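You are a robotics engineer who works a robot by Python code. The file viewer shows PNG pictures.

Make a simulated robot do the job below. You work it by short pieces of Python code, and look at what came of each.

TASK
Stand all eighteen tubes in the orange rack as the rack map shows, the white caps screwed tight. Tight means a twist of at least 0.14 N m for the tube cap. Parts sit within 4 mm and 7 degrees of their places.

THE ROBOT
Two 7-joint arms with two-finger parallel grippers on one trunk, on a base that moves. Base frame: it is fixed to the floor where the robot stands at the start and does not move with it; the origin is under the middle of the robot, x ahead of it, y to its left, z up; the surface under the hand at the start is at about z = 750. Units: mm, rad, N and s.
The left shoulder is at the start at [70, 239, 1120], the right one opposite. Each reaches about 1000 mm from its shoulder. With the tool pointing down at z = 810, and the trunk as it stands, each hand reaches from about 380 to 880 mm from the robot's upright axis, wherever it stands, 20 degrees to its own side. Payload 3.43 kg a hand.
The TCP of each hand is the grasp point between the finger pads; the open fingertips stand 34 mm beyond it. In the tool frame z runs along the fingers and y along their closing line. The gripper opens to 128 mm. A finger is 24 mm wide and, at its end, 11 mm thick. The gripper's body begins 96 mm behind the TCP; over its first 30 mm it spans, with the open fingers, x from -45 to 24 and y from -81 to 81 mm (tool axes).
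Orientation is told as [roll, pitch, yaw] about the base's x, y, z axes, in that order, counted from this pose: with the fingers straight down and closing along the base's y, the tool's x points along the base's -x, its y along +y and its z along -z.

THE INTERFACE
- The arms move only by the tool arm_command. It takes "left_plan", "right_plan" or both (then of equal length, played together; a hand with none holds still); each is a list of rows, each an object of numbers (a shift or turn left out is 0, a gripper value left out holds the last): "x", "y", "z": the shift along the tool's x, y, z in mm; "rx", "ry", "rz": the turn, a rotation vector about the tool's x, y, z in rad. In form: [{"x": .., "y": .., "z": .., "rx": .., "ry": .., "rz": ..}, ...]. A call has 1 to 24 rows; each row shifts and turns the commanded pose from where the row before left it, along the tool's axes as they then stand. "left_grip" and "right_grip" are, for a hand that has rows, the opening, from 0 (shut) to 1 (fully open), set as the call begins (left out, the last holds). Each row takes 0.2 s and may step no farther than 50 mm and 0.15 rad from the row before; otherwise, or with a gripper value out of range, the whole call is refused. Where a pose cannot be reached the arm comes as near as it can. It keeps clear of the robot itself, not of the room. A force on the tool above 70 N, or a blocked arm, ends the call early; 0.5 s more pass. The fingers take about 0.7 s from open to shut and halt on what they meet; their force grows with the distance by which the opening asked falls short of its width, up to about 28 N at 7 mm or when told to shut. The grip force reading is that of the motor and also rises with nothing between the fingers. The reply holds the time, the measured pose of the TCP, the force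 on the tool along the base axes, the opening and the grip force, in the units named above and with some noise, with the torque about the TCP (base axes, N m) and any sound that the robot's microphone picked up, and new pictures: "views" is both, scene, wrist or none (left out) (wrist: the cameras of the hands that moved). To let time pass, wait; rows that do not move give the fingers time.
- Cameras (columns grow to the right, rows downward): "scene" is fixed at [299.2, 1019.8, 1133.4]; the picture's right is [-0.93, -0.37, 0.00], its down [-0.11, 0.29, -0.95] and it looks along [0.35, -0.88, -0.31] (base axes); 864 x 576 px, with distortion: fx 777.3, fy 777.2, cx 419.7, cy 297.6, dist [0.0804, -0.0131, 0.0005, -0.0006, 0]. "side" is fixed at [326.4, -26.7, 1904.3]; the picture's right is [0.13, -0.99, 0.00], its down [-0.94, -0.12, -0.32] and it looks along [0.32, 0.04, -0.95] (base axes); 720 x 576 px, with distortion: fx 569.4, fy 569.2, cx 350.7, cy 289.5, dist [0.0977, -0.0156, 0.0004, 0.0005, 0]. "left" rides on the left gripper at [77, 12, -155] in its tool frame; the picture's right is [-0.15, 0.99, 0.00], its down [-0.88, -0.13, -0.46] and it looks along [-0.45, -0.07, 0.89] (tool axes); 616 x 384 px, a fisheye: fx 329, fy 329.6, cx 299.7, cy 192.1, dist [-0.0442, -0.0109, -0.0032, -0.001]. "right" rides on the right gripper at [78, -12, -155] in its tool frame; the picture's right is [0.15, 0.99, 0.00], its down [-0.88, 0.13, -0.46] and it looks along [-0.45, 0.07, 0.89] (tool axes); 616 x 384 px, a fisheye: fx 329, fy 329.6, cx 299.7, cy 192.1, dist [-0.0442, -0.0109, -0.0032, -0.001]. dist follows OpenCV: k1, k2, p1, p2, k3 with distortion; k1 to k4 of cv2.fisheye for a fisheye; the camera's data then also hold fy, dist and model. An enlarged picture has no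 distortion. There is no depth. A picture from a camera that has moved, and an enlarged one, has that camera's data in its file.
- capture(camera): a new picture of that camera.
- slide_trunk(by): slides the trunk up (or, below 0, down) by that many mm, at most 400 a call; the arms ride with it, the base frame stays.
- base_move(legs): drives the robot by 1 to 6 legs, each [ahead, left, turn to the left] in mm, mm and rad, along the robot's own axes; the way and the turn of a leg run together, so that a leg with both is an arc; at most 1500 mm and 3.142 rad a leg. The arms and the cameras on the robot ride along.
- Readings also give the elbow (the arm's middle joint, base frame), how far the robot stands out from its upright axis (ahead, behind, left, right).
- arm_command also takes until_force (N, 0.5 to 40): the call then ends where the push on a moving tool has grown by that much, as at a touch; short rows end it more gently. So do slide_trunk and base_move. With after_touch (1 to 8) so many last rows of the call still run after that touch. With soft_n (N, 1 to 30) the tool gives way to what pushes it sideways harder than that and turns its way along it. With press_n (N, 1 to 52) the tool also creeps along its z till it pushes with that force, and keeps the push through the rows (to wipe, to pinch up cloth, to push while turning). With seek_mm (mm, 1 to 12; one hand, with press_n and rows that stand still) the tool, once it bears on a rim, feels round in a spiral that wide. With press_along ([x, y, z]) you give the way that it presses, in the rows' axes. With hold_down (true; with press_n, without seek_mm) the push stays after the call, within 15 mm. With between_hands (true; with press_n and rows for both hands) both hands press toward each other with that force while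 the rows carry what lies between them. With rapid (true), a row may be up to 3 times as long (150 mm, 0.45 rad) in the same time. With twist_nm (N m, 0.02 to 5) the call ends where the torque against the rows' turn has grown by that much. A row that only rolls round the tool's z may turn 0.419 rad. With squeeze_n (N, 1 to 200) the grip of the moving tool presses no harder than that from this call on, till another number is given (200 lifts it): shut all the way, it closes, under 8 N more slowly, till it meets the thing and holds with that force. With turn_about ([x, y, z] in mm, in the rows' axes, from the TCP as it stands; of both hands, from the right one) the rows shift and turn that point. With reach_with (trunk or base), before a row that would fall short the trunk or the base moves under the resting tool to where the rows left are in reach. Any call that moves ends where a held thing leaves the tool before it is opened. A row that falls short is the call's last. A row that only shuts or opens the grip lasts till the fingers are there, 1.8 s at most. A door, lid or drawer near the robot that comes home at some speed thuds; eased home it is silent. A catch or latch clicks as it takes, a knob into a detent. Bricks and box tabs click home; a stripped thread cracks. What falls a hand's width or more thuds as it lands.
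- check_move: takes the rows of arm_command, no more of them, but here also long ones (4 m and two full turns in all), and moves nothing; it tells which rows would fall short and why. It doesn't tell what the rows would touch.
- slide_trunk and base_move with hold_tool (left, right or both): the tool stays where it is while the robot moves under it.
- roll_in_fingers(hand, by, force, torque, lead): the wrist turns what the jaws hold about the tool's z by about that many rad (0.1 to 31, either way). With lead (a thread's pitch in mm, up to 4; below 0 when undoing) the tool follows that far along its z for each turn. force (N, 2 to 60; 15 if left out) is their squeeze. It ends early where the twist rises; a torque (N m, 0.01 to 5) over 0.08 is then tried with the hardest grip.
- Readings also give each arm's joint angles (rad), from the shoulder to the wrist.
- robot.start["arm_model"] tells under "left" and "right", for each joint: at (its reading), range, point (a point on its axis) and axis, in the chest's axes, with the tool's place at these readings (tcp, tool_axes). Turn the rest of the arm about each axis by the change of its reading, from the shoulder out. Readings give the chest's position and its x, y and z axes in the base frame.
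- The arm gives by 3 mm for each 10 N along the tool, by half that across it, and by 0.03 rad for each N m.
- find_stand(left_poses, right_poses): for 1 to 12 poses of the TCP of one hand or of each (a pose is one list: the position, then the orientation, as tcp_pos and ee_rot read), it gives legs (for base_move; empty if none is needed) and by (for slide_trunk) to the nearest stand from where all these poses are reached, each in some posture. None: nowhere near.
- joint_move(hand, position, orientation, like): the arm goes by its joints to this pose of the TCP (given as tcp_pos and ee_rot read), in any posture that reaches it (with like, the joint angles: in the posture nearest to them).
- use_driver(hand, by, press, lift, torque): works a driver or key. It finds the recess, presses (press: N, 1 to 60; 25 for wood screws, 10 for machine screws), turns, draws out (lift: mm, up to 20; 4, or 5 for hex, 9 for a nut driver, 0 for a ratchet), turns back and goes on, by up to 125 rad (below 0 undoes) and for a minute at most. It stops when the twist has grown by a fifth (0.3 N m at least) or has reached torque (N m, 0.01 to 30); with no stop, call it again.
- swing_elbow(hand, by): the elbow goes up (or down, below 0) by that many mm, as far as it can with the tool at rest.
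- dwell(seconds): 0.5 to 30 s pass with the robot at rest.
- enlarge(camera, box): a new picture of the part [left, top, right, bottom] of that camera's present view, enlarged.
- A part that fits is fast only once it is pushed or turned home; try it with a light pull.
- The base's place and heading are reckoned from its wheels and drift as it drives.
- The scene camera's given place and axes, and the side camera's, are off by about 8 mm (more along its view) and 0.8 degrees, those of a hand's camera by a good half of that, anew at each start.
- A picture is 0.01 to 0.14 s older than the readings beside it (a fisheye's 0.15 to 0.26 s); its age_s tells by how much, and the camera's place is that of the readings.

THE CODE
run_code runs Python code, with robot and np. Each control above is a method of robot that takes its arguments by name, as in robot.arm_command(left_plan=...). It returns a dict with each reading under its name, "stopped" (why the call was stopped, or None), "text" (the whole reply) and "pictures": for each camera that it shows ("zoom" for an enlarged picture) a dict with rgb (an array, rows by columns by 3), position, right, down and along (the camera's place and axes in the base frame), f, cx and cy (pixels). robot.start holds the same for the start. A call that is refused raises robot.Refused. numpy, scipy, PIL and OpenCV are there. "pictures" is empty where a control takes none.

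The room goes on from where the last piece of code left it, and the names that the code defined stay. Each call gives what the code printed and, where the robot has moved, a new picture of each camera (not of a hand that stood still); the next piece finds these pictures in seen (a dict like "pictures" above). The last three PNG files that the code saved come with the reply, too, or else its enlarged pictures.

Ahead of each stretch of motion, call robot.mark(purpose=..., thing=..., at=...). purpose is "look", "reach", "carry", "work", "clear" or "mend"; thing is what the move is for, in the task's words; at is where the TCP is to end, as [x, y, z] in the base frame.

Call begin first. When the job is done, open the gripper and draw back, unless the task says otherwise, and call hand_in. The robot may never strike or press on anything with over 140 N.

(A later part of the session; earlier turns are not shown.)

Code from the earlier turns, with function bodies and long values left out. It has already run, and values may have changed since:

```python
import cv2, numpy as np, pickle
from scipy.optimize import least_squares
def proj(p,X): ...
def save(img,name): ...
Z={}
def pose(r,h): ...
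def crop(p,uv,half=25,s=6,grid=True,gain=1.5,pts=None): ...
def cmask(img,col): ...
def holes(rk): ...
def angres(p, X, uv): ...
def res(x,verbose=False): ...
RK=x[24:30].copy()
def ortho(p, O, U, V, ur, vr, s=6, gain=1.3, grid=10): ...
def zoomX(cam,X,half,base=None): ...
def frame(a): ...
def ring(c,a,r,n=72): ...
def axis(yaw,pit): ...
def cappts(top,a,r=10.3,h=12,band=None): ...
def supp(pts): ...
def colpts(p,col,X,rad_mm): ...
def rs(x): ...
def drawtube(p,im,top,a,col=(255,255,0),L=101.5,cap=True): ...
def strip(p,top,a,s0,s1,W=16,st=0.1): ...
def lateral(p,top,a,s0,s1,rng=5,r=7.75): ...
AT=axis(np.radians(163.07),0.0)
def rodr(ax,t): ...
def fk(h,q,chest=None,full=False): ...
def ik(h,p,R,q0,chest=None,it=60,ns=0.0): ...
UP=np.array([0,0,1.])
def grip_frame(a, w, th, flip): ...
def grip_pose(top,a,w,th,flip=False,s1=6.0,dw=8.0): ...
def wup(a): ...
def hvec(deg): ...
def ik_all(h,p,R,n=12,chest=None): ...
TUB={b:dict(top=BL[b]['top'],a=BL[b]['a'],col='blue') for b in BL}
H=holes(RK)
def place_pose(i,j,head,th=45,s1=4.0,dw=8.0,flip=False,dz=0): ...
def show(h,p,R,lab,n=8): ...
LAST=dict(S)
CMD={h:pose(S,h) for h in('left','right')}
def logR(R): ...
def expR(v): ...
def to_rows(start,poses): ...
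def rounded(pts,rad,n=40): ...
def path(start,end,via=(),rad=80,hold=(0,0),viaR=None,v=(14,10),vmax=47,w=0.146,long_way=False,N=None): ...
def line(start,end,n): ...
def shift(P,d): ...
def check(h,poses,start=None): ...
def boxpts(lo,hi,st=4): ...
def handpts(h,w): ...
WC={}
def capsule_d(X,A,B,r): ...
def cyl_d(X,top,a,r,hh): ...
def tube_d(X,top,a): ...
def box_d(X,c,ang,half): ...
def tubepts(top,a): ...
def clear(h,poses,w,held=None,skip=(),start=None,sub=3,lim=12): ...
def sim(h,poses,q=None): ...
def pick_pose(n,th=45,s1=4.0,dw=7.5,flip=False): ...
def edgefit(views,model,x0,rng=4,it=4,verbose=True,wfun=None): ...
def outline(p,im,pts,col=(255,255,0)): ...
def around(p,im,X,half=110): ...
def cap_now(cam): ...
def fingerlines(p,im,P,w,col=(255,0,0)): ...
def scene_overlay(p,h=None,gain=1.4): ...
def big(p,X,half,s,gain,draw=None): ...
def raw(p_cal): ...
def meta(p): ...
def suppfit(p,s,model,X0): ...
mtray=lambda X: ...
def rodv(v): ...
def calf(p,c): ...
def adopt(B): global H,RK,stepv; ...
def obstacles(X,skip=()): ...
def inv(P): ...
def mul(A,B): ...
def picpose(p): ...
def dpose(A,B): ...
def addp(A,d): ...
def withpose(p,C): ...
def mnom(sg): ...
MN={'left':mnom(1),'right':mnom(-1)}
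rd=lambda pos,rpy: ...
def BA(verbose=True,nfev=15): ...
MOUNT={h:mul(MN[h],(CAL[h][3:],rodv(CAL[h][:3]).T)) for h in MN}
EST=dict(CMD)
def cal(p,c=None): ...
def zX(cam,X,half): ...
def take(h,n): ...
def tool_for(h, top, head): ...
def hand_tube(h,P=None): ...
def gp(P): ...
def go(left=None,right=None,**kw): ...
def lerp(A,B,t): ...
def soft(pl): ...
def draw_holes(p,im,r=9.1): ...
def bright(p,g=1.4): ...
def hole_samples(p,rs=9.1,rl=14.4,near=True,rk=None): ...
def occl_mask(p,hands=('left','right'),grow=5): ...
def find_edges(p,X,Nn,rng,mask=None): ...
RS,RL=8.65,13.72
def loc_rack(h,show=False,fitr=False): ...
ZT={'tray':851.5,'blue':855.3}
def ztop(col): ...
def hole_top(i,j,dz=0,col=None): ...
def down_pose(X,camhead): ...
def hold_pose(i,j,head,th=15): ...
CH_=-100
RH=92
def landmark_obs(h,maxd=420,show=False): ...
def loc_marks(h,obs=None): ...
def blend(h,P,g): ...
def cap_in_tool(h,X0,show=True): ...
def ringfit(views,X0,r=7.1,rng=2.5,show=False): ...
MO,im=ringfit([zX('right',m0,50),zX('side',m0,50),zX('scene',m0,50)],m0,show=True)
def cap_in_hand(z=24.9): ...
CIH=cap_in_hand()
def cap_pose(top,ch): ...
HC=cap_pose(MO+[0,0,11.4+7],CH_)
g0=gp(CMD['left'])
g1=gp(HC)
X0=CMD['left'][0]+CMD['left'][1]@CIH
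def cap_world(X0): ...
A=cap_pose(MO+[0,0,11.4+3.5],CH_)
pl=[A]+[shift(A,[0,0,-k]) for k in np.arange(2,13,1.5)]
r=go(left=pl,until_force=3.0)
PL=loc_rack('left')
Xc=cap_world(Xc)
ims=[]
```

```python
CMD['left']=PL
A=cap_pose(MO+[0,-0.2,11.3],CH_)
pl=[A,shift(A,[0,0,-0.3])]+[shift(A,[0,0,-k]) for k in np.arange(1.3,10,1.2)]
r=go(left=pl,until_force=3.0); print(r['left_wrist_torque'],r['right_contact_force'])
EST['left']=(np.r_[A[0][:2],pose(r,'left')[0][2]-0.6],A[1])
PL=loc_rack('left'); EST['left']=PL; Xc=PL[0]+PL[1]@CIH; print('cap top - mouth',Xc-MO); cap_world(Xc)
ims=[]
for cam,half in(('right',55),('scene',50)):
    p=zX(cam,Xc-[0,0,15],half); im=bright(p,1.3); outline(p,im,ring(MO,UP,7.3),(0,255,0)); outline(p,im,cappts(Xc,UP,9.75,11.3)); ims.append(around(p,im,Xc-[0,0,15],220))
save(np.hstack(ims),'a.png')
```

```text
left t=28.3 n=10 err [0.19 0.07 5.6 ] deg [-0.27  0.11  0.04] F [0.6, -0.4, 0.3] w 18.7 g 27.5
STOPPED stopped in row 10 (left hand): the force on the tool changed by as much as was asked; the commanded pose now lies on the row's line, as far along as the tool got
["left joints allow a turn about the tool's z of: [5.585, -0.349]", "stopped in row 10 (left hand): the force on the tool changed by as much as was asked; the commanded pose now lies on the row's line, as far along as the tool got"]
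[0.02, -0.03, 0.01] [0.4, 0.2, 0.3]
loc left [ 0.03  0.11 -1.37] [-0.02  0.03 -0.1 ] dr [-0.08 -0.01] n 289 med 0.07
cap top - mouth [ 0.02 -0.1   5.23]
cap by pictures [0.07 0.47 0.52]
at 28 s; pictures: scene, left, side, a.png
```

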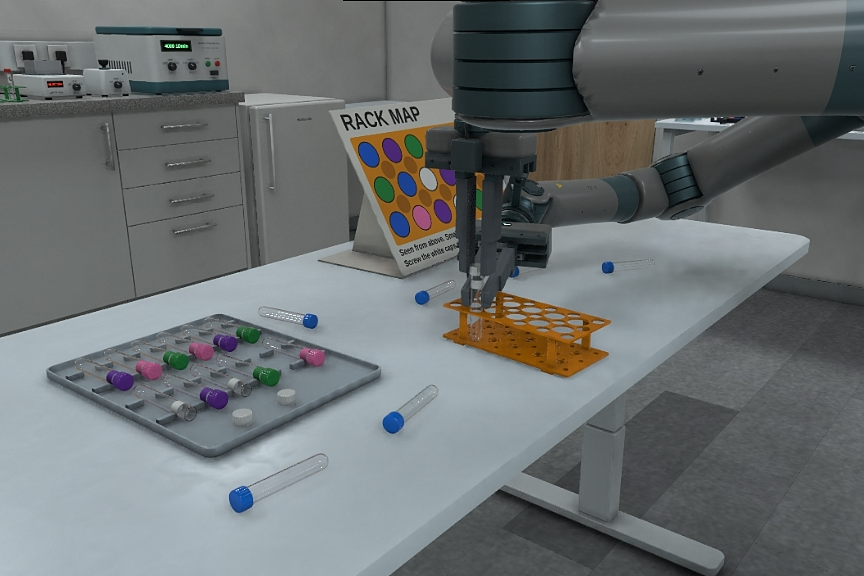

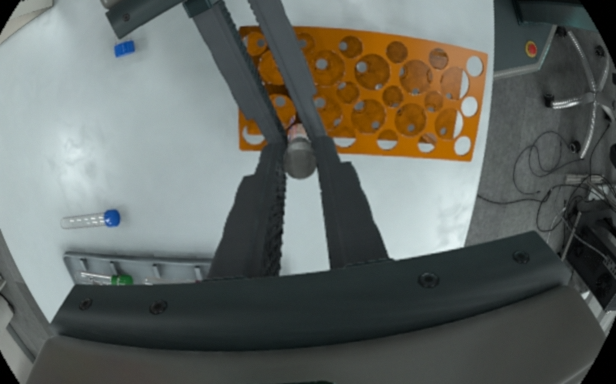

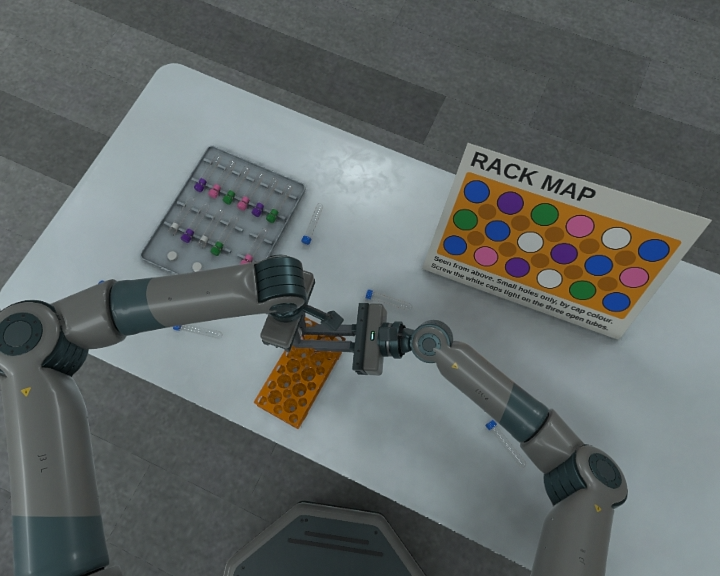

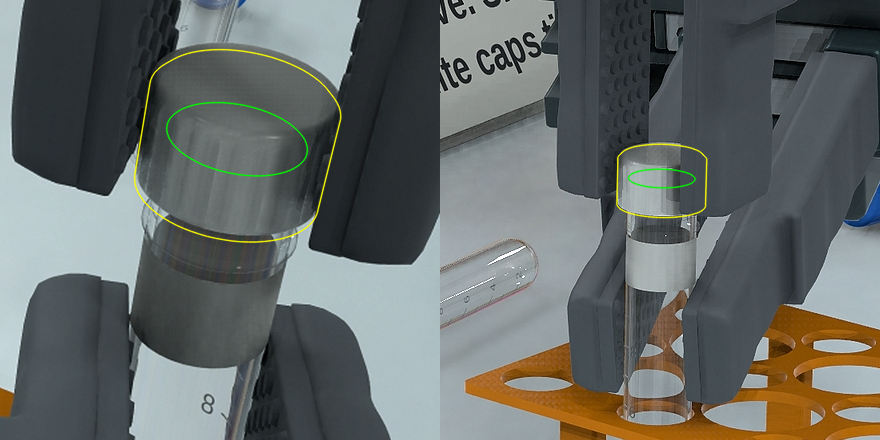

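```python
CMD['left']=PL; ST=dict(LAST); P_st=PL
robot.mark(purpose='work',thing='screw the white cap tight',at=(PL[0]-[0,0,4]).tolist())
def turned(r0,r1): return r0['left_joint angles'][6]-r1['left_joint angles'][6]
def rep(r,r0): print('t %.1f turned %.2f'%(r['t'],turned(r0,r)),'pos',r['left_tcp_pos'],'F',r['left_contact_force'],'T',r['left_wrist_torque'],'| right F',r['right_contact_force'],'T',r['right_wrist_torque'],'w',r['left_gripper_width'],r['left_grasp_force'],r['stopped'],[l for l in r['text'].split('\n') if not l.startswith(('t:','left_','right_','trunk travel','robot x','stands out','chest '))])
print(ST['left_tcp_pos'])
r=robot.arm_command(left_plan=[{'rz':0.15}]+[{'rz':0.28}]*18+[{'rz':0.15}],press_n=4,twist_nm=0.08,squeeze_n=18,turn_about=[-0.7,-0.1,0]); LAST=r; rep(r,ST)
ims=[]
for cam,half in(('right',55),('scene',50)):
    p=zX(cam,Xc-[0,0,15],half); im=bright(p,1.3); outline(p,im,cappts(Xc,UP,9.75,11.3)); ims.append(around(p,im,Xc-[0,0,15],220))
save(np.hstack(ims),'a.png')
```

```text
[587.7, 118.1, 884.1]
t 32.9 turned 5.34 pos [587.6, 118.9, 880.3] F [0.2, 1.2, 5.0] T [0.02, -0.07, -0.02] | right F [0.3, -0.1, -0.8] T [0.03, 0.02, -0.02] w 18.9 17.2 None ["left joints allow a turn about the tool's z of: [0.175, -5.76]"]
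at 33 s; pictures: scene, left, side, a.png
```

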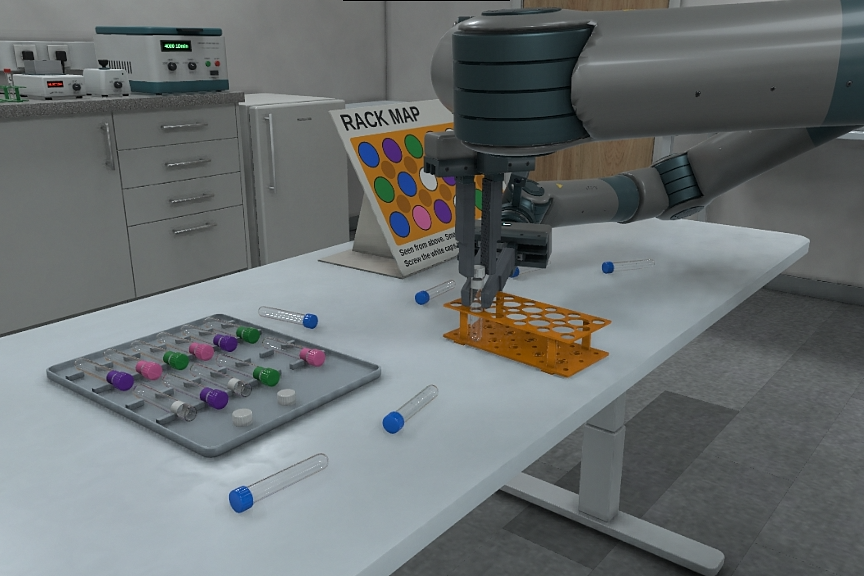

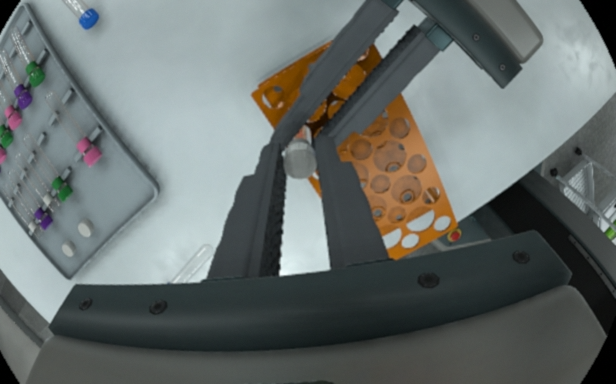

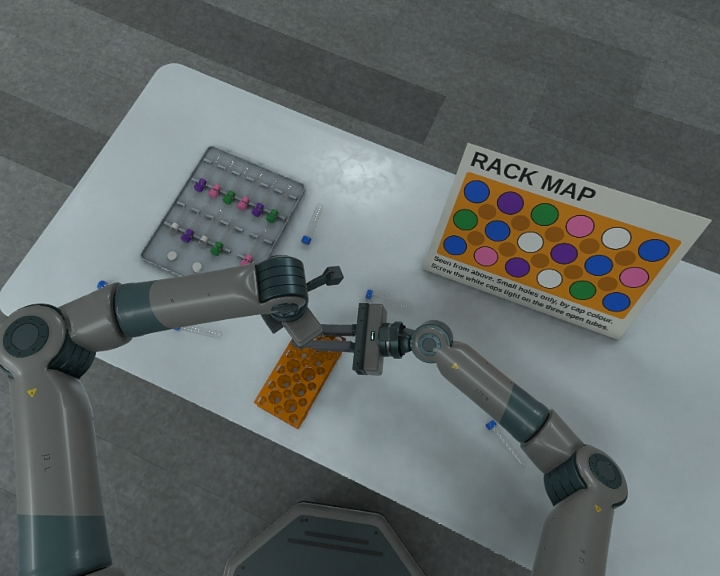

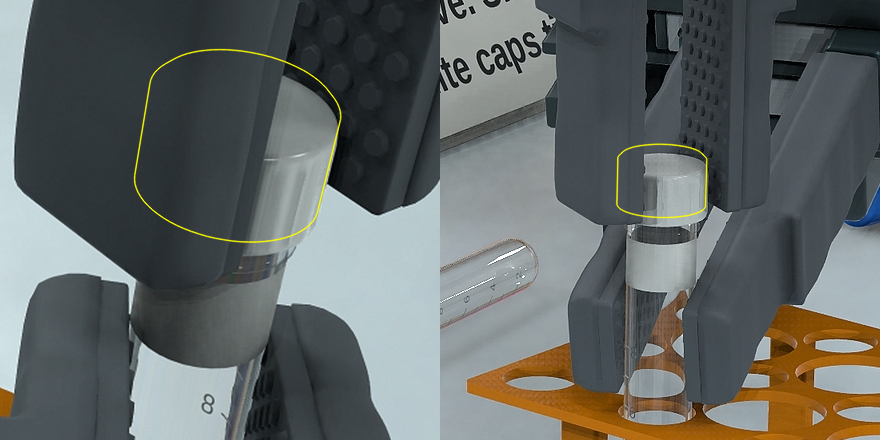

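```python
r=robot.arm_command(left_plan=[{}],left_grip=27.5/128); LAST=r; rep(r,ST)
r=robot.arm_command(left_plan=[{'rz':-0.25}]+[{'rz':-0.403}]*12+[{'rz':-0.254}]); LAST=r; rep(r,ST)
EST['left']=shift(P_st,[0,0,-3]); PL=loc_rack('left'); EST['left']=PL; print('tool axis - mouth',PL[0]+PL[1]@np.array([0,0,24.9])-MO)
r=robot.arm_command(left_plan=[{}],left_grip=0,squeeze_n=18); LAST=r; rep(r,ST); ST2=dict(r)
r=robot.arm_command(left_plan=[{'rz':0.15}]+[{'rz':0.22}]*22,press_n=3,twist_nm=0.08); LAST=r; rep(r,ST2)
ims=[]
for cam,half in(('right',55),('scene',50)):
    p=zX(cam,Xc-[0,0,15],half); im=bright(p,1.3); outline(p,im,cappts(Xc,UP,9.75,11.3)); ims.append(around(p,im,Xc-[0,0,15],220))
save(np.hstack(ims),'a.png')
```

```text
t 33.8 turned 5.35 pos [587.8, 118.5, 880.4] F [-0.4, 0.9, 0.1] T [-0.01, 0.02, 0.0] | right F [0.5, -0.1, -0.6] T [0.05, 0.03, 0.01] w 28.0 0.0 None ["left joints allow a turn about the tool's z of: [0.175, -5.76]"]
t 37.2 turned 0.01 pos [587.1, 118.1, 879.2] F [-0.1, -0.1, 0.8] T [0.01, 0.01, 0.0] | right F [0.2, 0.9, 0.5] T [0.01, 0.03, -0.01] w 28.0 0.0 None ["left joints allow a turn about the tool's z of: [5.585, -0.349]"]
loc left [-0.03  0.22 -0.47] [ 0.1   0.11 -1.19] dr [-0.07 -0.02] n 280 med 0.12
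tool axis - mouth [-0.28 -0.3   1.76]
t 38.1 turned 0.01 pos [587.2, 118.0, 879.2] F [-0.3, 1.6, 0.5] T [0.05, 0.02, 0.01] | right F [-0.4, -0.3, -0.5] T [-0.06, -0.03, -0.02] w 19.0 16.0 None ["left joints allow a turn about the tool's z of: [5.585, -0.349]"]
t 39.6 turned 0.70 pos [587.0, 117.7, 878.9] F [-0.9, 2.0, 0.3] T [0.03, 0.0, -0.14] | right F [1.3, -1.7, -0.2] T [0.05, 0.03, 0.12] w 19.0 16.9 stopped in row 6 (left hand): the torque grew by the amount asked; the commanded pose is now the measured one ["left joints allow a turn about the tool's z of: [4.887, -1.047]", 'stopped in row 6 (left hand): the torque grew by the amount asked; the commanded pose is now the measured one']
at 40 s; pictures: scene, left, side, a.png
```

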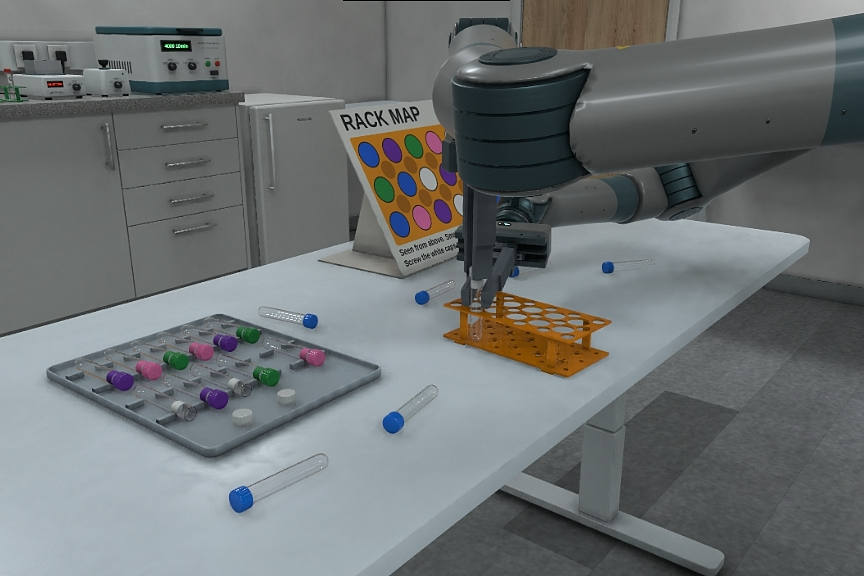

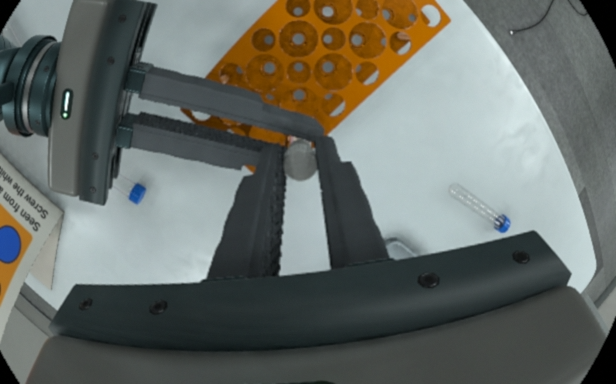

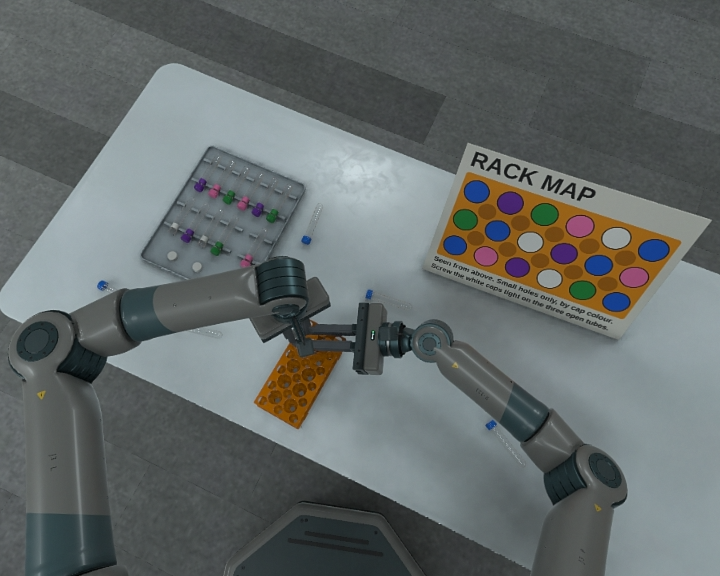

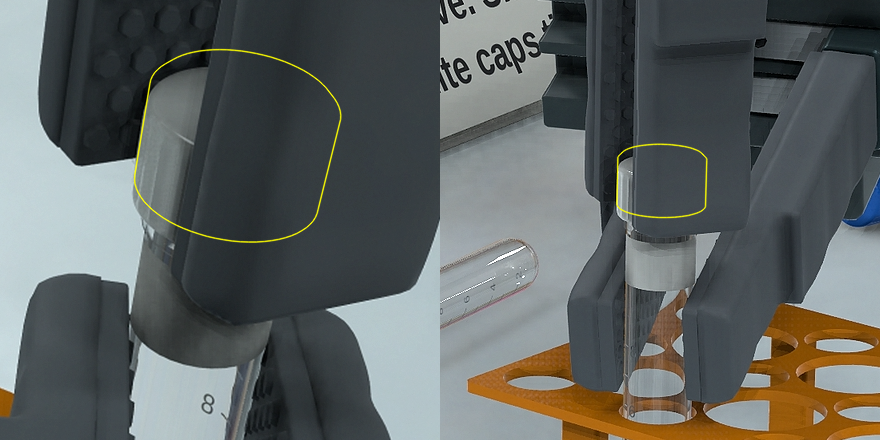

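```python
ST3=dict(LAST)
r=robot.arm_command(left_plan=[{'rz':0.035}]*8+[{},{},{}],twist_nm=0.06,squeeze_n=200); LAST=r; rep(r,ST3)
```

```text
t 40.7 turned 0.03 pos [587.0, 117.7, 879.0] F [-1.1, 1.2, 0.3] T [0.05, -0.04, -0.07] | right F [0.4, -1.2, 0.4] T [0.04, 0.05, 0.03] w 18.8 27.6 stopped in row 3 (left hand): the torque grew by the amount asked; the commanded pose is now the measured one ["left joints allow a turn about the tool's z of: [4.887, -1.047]", 'stopped in row 3 (left hand): the torque grew by the amount asked; the commanded pose is now the measured one']
at 41 s; pictures: scene, side
```

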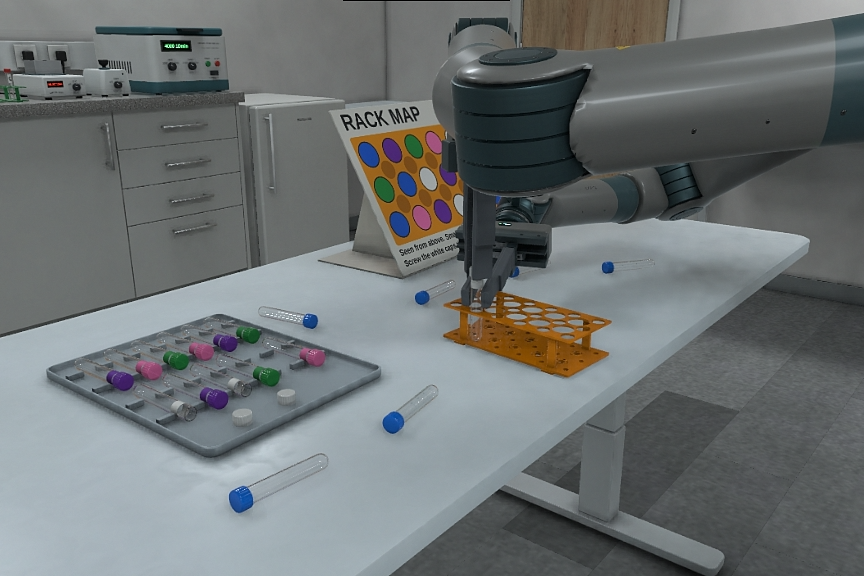

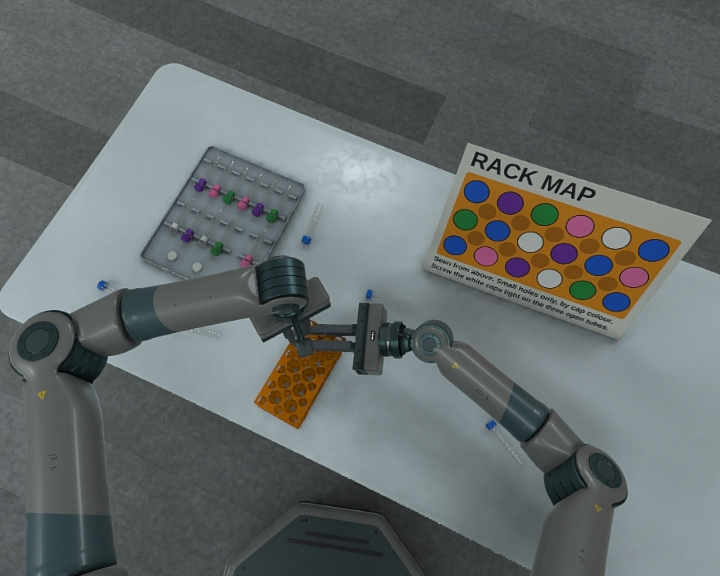

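```python
ST3=dict(LAST)
r=robot.arm_command(left_plan=[{'rz':0.03}]*10+[{},{},{}],twist_nm=0.15); LAST=r; rep(r,ST3)
```

```text
t 41.9 turned 0.08 pos [587.7, 118.2, 878.9] F [-0.3, 0.6, 0.0] T [-0.01, -0.01, 0.03] | right F [0.3, -0.5, -0.1] T [-0.01, 0.04, -0.03] w 18.8 28.3 stopped in row 4 (left hand): the torque grew by the amount asked; the commanded pose is now the measured one ["left joints allow a turn about the tool's z of: [4.712, -1.222]", 'stopped in row 4 (left hand): the torque grew by the amount asked; the commanded pose is now the measured one']
at 42 s; pictures: scene, left, side
```

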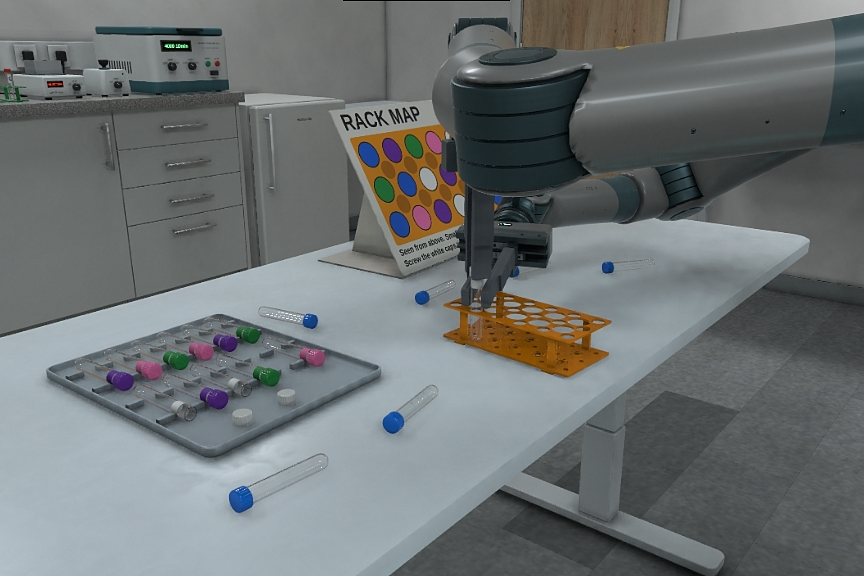

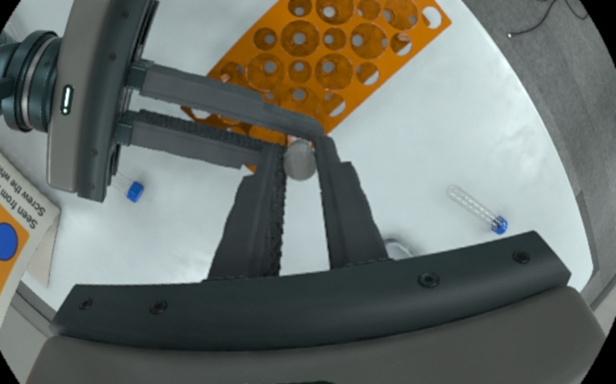

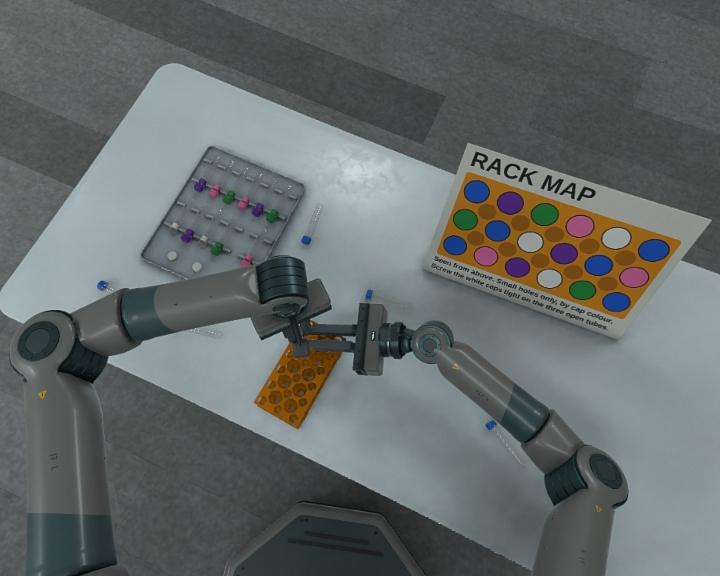

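```python
ST3=dict(LAST)
r=robot.arm_command(left_plan=[{'rz':0.02}]*2+[{}]*3,twist_nm=0.30); LAST=r; rep(r,ST3)
p=zX('right',Xc-[0,0,15],55); save(around(p,bright(p,1.3),Xc-[0,0,15],220),'a.png')
```

```text
t 43.8 turned 0.04 pos [587.3, 118.1, 878.1] F [0.7, -1.2, 1.6] T [-0.1, -0.05, 0.15] | right F [-0.8, 1.7, 0.2] T [-0.04, 0.01, -0.13] w 18.8 28.5 None ["left joints allow a turn about the tool's z of: [4.712, -1.222]"]
at 44 s; pictures: scene, side, a.png
```

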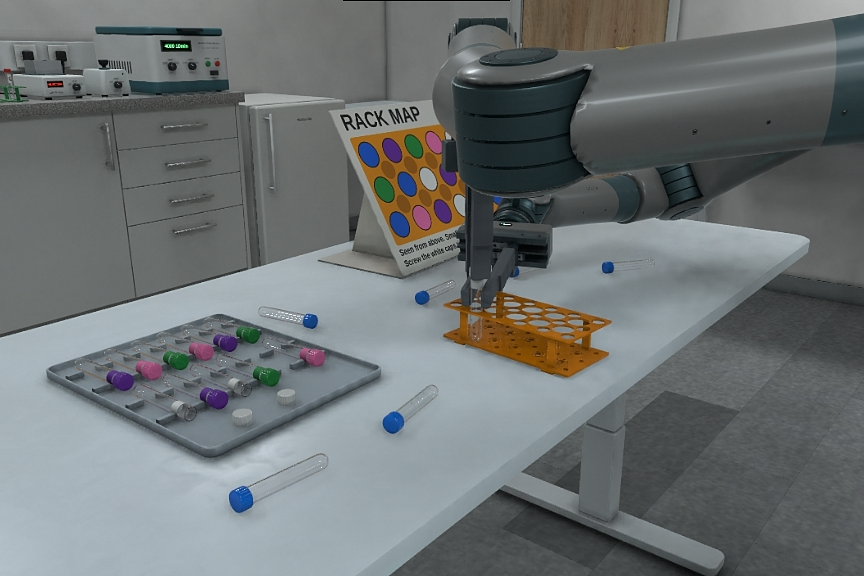

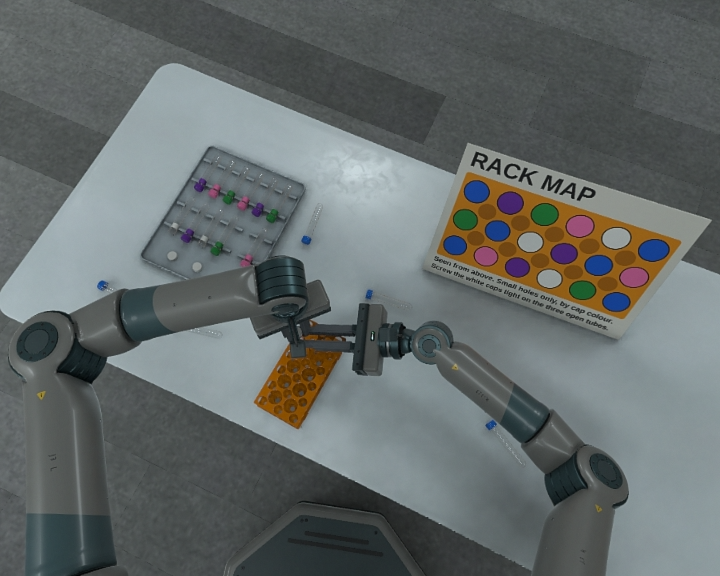

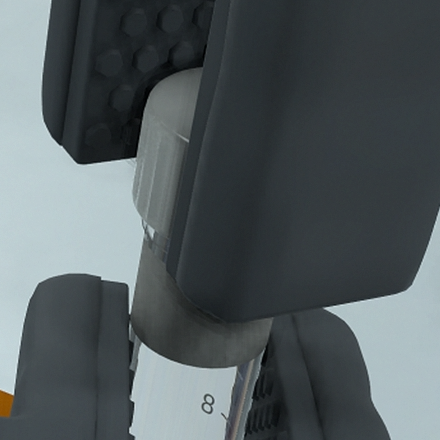

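```python
ST3=dict(LAST)
r=robot.arm_command(left_plan=[{'rz':0.02}]*2+[{}]*2,twist_nm=0.14); LAST=r; rep(r,ST3)
p=zX('right',Xc-[0,0,15],55); save(around(p,bright(p,1.3),Xc-[0,0,15],220),'a.png')
```

```text
t 44.7 turned 0.04 pos [587.6, 117.7, 878.6] F [0.1, 0.1, -0.6] T [0.01, -0.02, 0.23] | right F [-0.2, -0.3, 1.9] T [-0.06, 0.04, -0.15] w 18.8 27.9 None ["left joints allow a turn about the tool's z of: [4.712, -1.222]"]
at 45 s; pictures: scene, side, a.png
```

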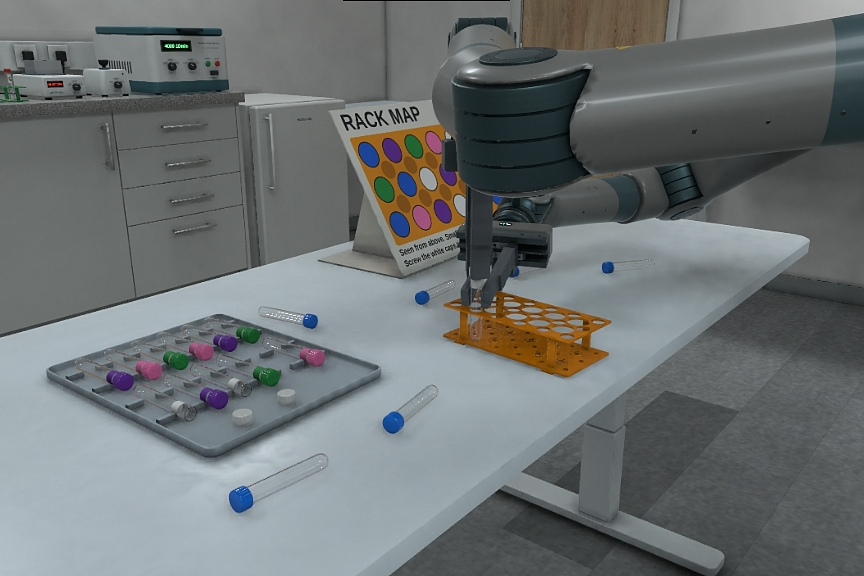

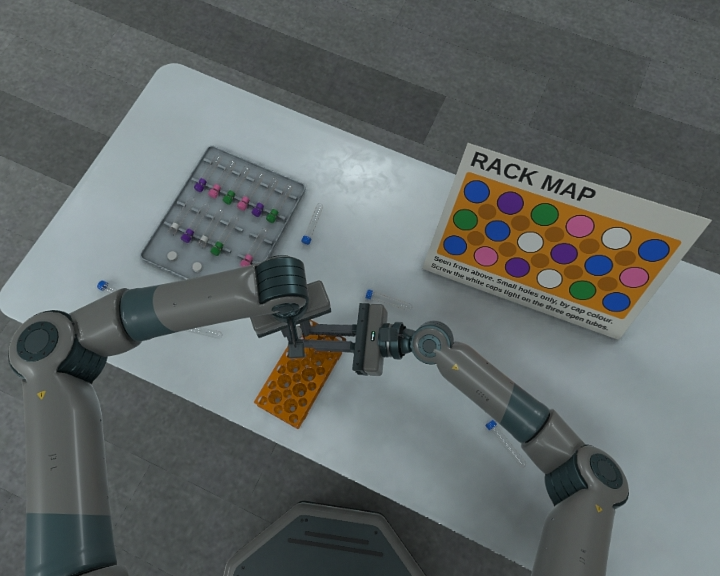

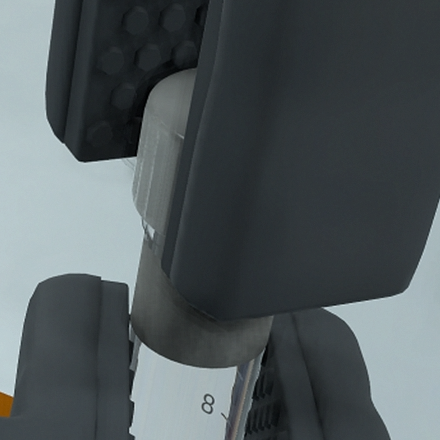

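```python
BIAS={'left':np.array([0.3,0.8,0.7,0,0,0]),'right':np.array([0,0.3,0.9,0,0,0])}
def readpose(h):
    A=pose(LAST,h); B=mul(picpose(cap_now(h)[0]),inv(MN[h])); return addp(A,0.5*dpose(B,A)-BIAS[h])
robot.mark(purpose='clear',thing='capped white tube',at=LAST['left_tcp_pos'])
CMD['left']=EST['left']=readpose('left')
r=go(left=[CMD['left']],lg=27)
r=go(right=[CMD['right']],rg=34)
EST['left']=readpose('left'); CMD['left']=EST['left']=loc_rack('left')
def pre_pick(G,n): return shift(G,12*TUB[n]['a']+22*UP)
G=pick_pose('t12',s1=7,dw=6.0); PRE=pre_pick(G,'t12')
g0=gp(CMD['left']); pl=soft(path(CMD['left'],PRE,via=[g0+[0,0,75],gp(PRE)+35*AT+70*UP],rad=[(55,90),(90,60)],hold=(20,20),v=(10,3)))
HP=hold_pose(2,1,RH); PH=shift(HP,-52*hvec(RH)+10*UP); g0=gp(CMD['right'])
pr=[CMD['right']]+soft(path(CMD['right'],PH,via=[g0-62*hvec(RH)+10*UP],rad=[(36,40)],v=(8,3),N=8))
clear('left',pl,27); clear('right',pr,34); sim('left',pl); print(check('left',pl+[G]),check('right',pr+[HP]))
robot.mark(purpose='reach',thing='second open tube in the tray',at=G[0].tolist())
r=go(left=pl,right=pr,lg=26); print(r['right_elbow'],r['left_elbow'],r['left_joint angles'])
PL=loc_marks('left')
p=zX('scene',hole_top(4,0,-40),55); save(bright(p)[:,200:660],'a.png')
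```

```text
left t=45.3 n=1 err [-0.55  0.47  0.91] deg [ 0.06  0.09 -0.52] F [-0.3, -0.1, 0.1] w 26.7 g 0.1
["left joints allow a turn about the tool's z of: [4.712, -1.222]"]
right t=45.9 n=1 err [ 1.5  -0.43  0.62] deg [ 0.22  0.27 -0.14] F [-0.5, -1.3, 0.8] w 34.4 g 0.0
["right joints allow a turn about the tool's z of: [5.76, -1.92]"]
loc left [1.21 3.08 1.78] [-0.98  0.    0.21] dr [-0.13 -0.06] n 295 med 0.09
clearance (13 rows): [(('hand', (4, 0)), (3.2, 1)), (('hand', 't13'), (9.5, 13)), (('hand', 't11'), (9.5, 13)), (('hand', 't12'), (11.8, 13))]
clearance (10 rows): [(('hand', 'rack'), (4.0, 1)), (('hand', (4, 0)), (8.9, 1))]
sim end q [ 1.26  1.04 -1.51  1.66  1.   -0.66  0.56] margin (0.3, 0) err 0.0
every row is in reach every row is in reach
left t=49.5 n=13 err [-1.4   1.08  4.97] deg [ 1.17  0.2  -0.01] F [0.5, 0.4, -0.2] w 26.7 g 0.1
right t=49.5 n=13 err [1.86 0.99 0.99] deg [ 0.28  0.29 -0.04] F [0.2, -0.2, 0.7] w 34.4 g 0.1
["left joints allow a turn about the tool's z of: [4.363, -5.236]", "right joints allow a turn about the tool's z of: [5.934, -2.094]"]
[340.1, -481.4, 890.3] [298.7, 592.4, 1030.3] [1.182, 1.045, -1.372, 1.691, 0.984, -0.747, 0.518]
marks left ['c0', 'c2', 't15', 'b3', 't02', 't13', 't11'] [-1.5   0.38  3.94] [ 1.02  0.04 -0.06] res [0.3 0.  0.8 0.4 0.1 0.5 0.5]
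at 50 s; pictures: scene, right, left, side, a.png
```

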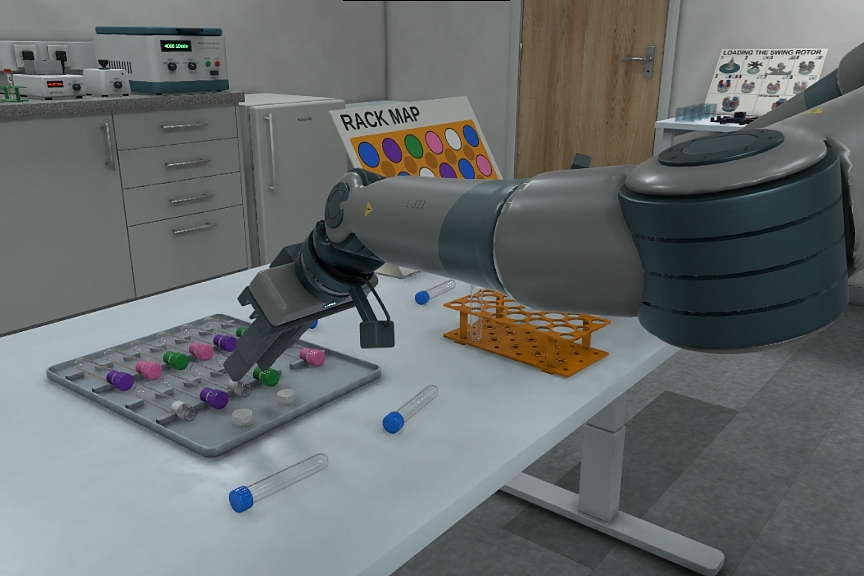

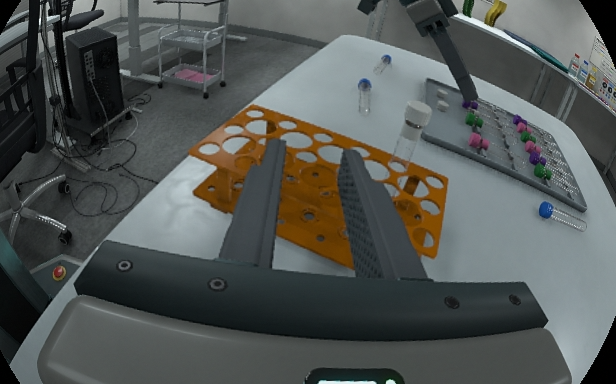

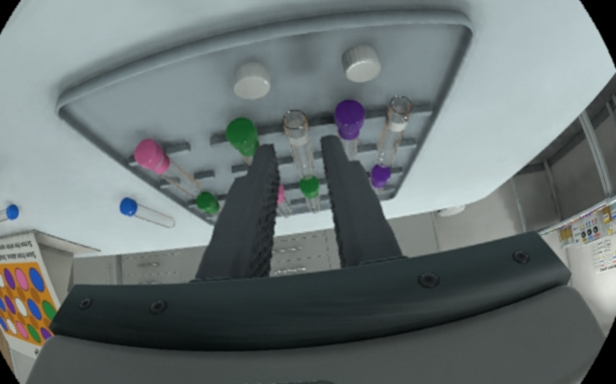

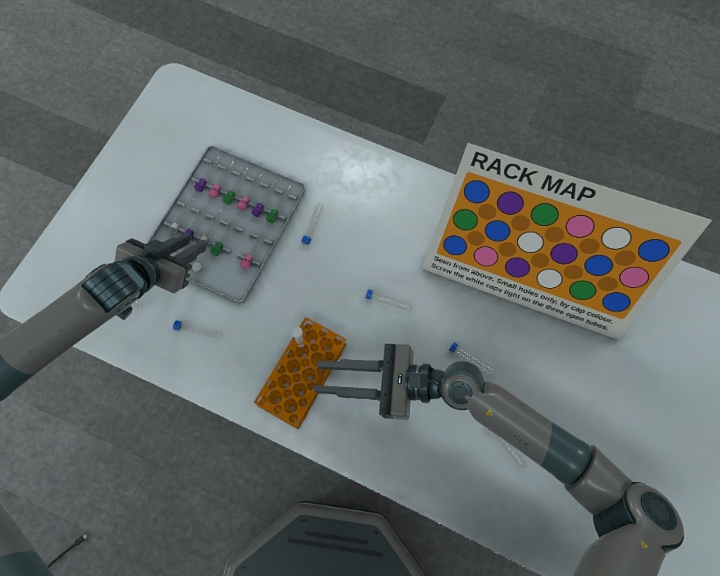

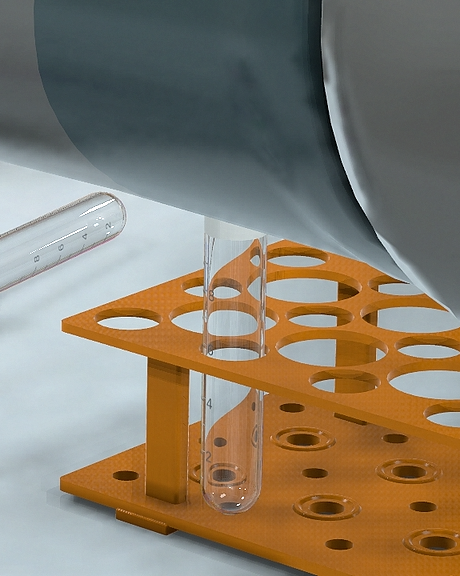

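```python
def robust(e,c): return e/np.sqrt(1+np.abs(e)/c+(e/(2*c))**2)
def fit_rack(cams=('side',),upd=False):
    global RK,H
    d=np.zeros(3); ps=[zX(c,RK[:3],65 if c=='side' else 90) for c in cams]; ms=[occl_mask(p) for p in ps]
    for rng_ in(2.5,1.5,0.9,0.7):
        T=[]
        for p,m in zip(ps,ms):
            X,Nn,ids=hole_samples(p,RS,RL,near=p['cam']!='side'); T.append((p,X,find_edges(p,mv(X,d),Nn,rng_,m)))
        f=lambda d:np.concatenate([(((proj(p,mv(X,d))*nr).sum(1)-dd)/pxmm*wt)[ok] for p,X,(ok,nr,dd,pxmm,wt) in T])
        sol=least_squares(f,d,loss='cauchy',f_scale=0.25,x_scale=[1,1,.01]); d=sol.x
    print('rack shift',cams,d[:2],'deg %.2f'%np.degrees(d[2]),'n',len(sol.fun),'med %.2f'%np.median(np.abs(sol.fun)))
    if upd: RK=RK+[d[0],d[1],0,d[2],0,0]; H=holes(RK)
    return d
def mv(X,d): c=RK[:3]; return (X-c)@rodv([0,0,d[2]]).T+c+[d[0],d[1],0]
print('at the start:'); _z=zX
zX=lambda c,X,h:cal(Z[c+'_rack']); _om=occl_mask; occl_mask=lambda p:None
D0=fit_rack(); fit_rack(('scene',)); zX=_z; occl_mask=_om
print('now:'); fit_rack(); 
def loc_rack(h,show=False):
    P=EST[h]; p0=zX(h,RK[:3],125); mask=occl_mask(p0); d=np.zeros(6); rp=dpose(readpose(h),P)
    for rng_ in(3,2,1.2,0.8):
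        p=withpose(p0,mul(addp(P,d),MOUNT[h])); X,Nn,ids=hole_samples(p,RS,RL)
        ok,nr,dd,pxmm,wt=find_edges(p,X,Nn,rng_,mask)
        f=lambda d:np.r_[robust((((proj(withpose(p0,mul(addp(P,d),MOUNT[h])),X)*nr).sum(1)-dd)/pxmm*wt)[ok],0.3)/0.6,(d-rp)/[.7,.7,.7,.002,.002,.003],d/[2,2,2,.003,.003,.01]]
        sol=least_squares(f,d,x_scale=[1,1,1,.003,.003,.003]); d=sol.x
    print('loc',h,d[:3],np.degrees(d[3:]),'n',ok.sum(),'med %.2f'%(0.6*np.median(np.abs(sol.fun))),'| read',rp[:3],np.degrees(rp[3:]))
    return addp(P,d)
PR=loc_rack('right')
```

```text
at the start:
rack shift ('side',) [-0.09 -0.1 ] deg 0.06 n 777 med 0.20
rack shift ('scene',) [0.21 0.05] deg -0.06 n 385 med 0.05
now:
rack shift ('side',) [-0.56 -0.86] deg -0.23 n 719 med 0.21
loc right [ 0.8   1.21 -0.06] [0.2  0.26 0.01] n 190 med 0.08 | read [ 1.37  0.01 -0.78] [ 0.24  0.34 -0.05]
at 50 s; pictures: 306_zoom.png, 307_zoom.png
```

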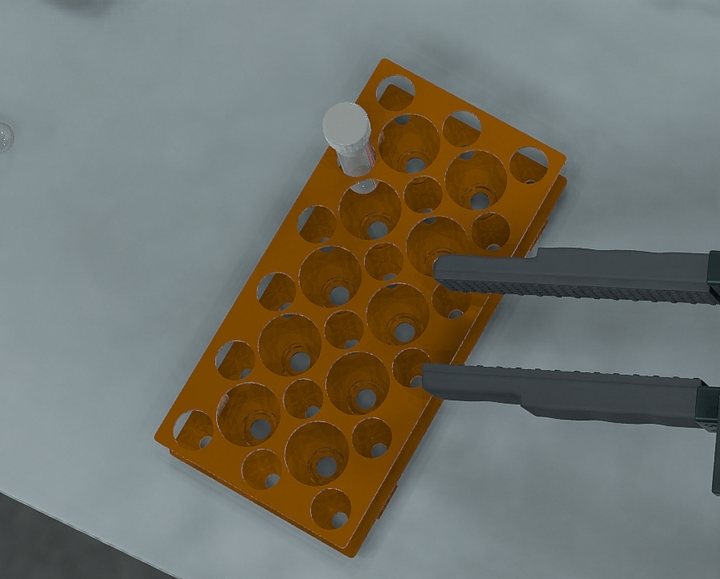

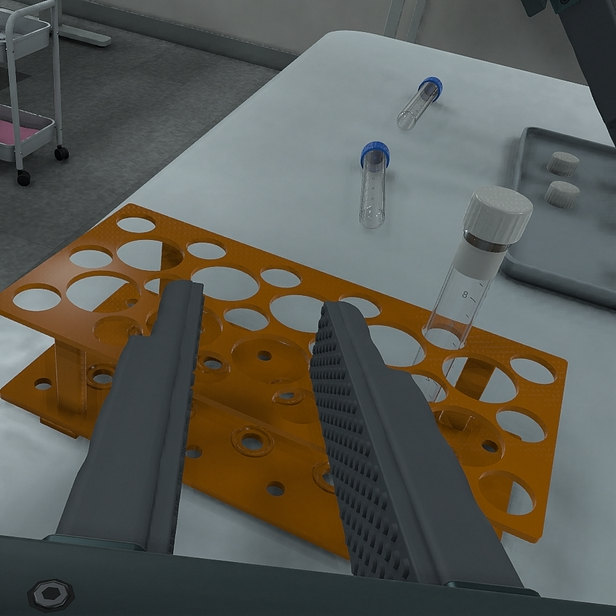

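```python
_fr=fit_rack
def fit_rack(upd=True):
    global RK,H
    d=_fr()-D0
    if upd: RK=RK+[d[0],d[1],0,d[2],0,0]; H=holes(RK)
    return d
fit_rack()
def blend(h,P,g,gr=None):
    d=dpose(P,CMD[h]); CMD[h]=addp(CMD[h],d*np.r_[[g]*3,[g if gr is None else gr]*3]); EST[h]=P
blend('left',PL,0.85,1.0)
pl=soft(line(CMD['left'],G,3)); clear('left',pl,26.5)
r=go(left=pl); PL=loc_marks('left'); EST['left']=PL
def see_pick(h,n,name='a.png'):
    p=zX(h,TUB[n]['top'],60); im=scene_overlay(p,gain=1.2); fingerlines(p,im,EST[h],LAST[h+'_gripper_width']+1.6); save(im[100:500],name)
    print('tube top in tool',EST[h][1].T@(TUB[n]['top']-EST[h][0]))
see_pick('left','t12')
```

```text
rack shift ('side',) [-0.56 -0.85] deg -0.23 n 719 med 0.21
clearance (4 rows): [(('hand', 't11'), (1.5, 2)), (('hand', 't13'), (1.6, 4)), (('hand', 'tray'), (1.8, 4)), (('hand', 't12'), (3.0, 3)), (('hand', 'table'), (5.9, 4))]
left t=50.7 n=4 err [-0.58 -0.42  1.97] deg [ 0.22 -0.1  -0.13] F [0.2, -0.3, -0.8] w 26.7 g 0.1
["left joints allow a turn about the tool's z of: [4.538, -5.236]"]
marks left ['c0', 'c2', 't15', 'b3', 't02'] [-0.78 -0.47  3.38] [ 0.11 -0.12 -0.11] res [0.4 0.6 9.7 0.3 0.5]
tube top in tool [14.7   0.62 27.61]
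at 51 s; pictures: scene, left, side, a.png
```

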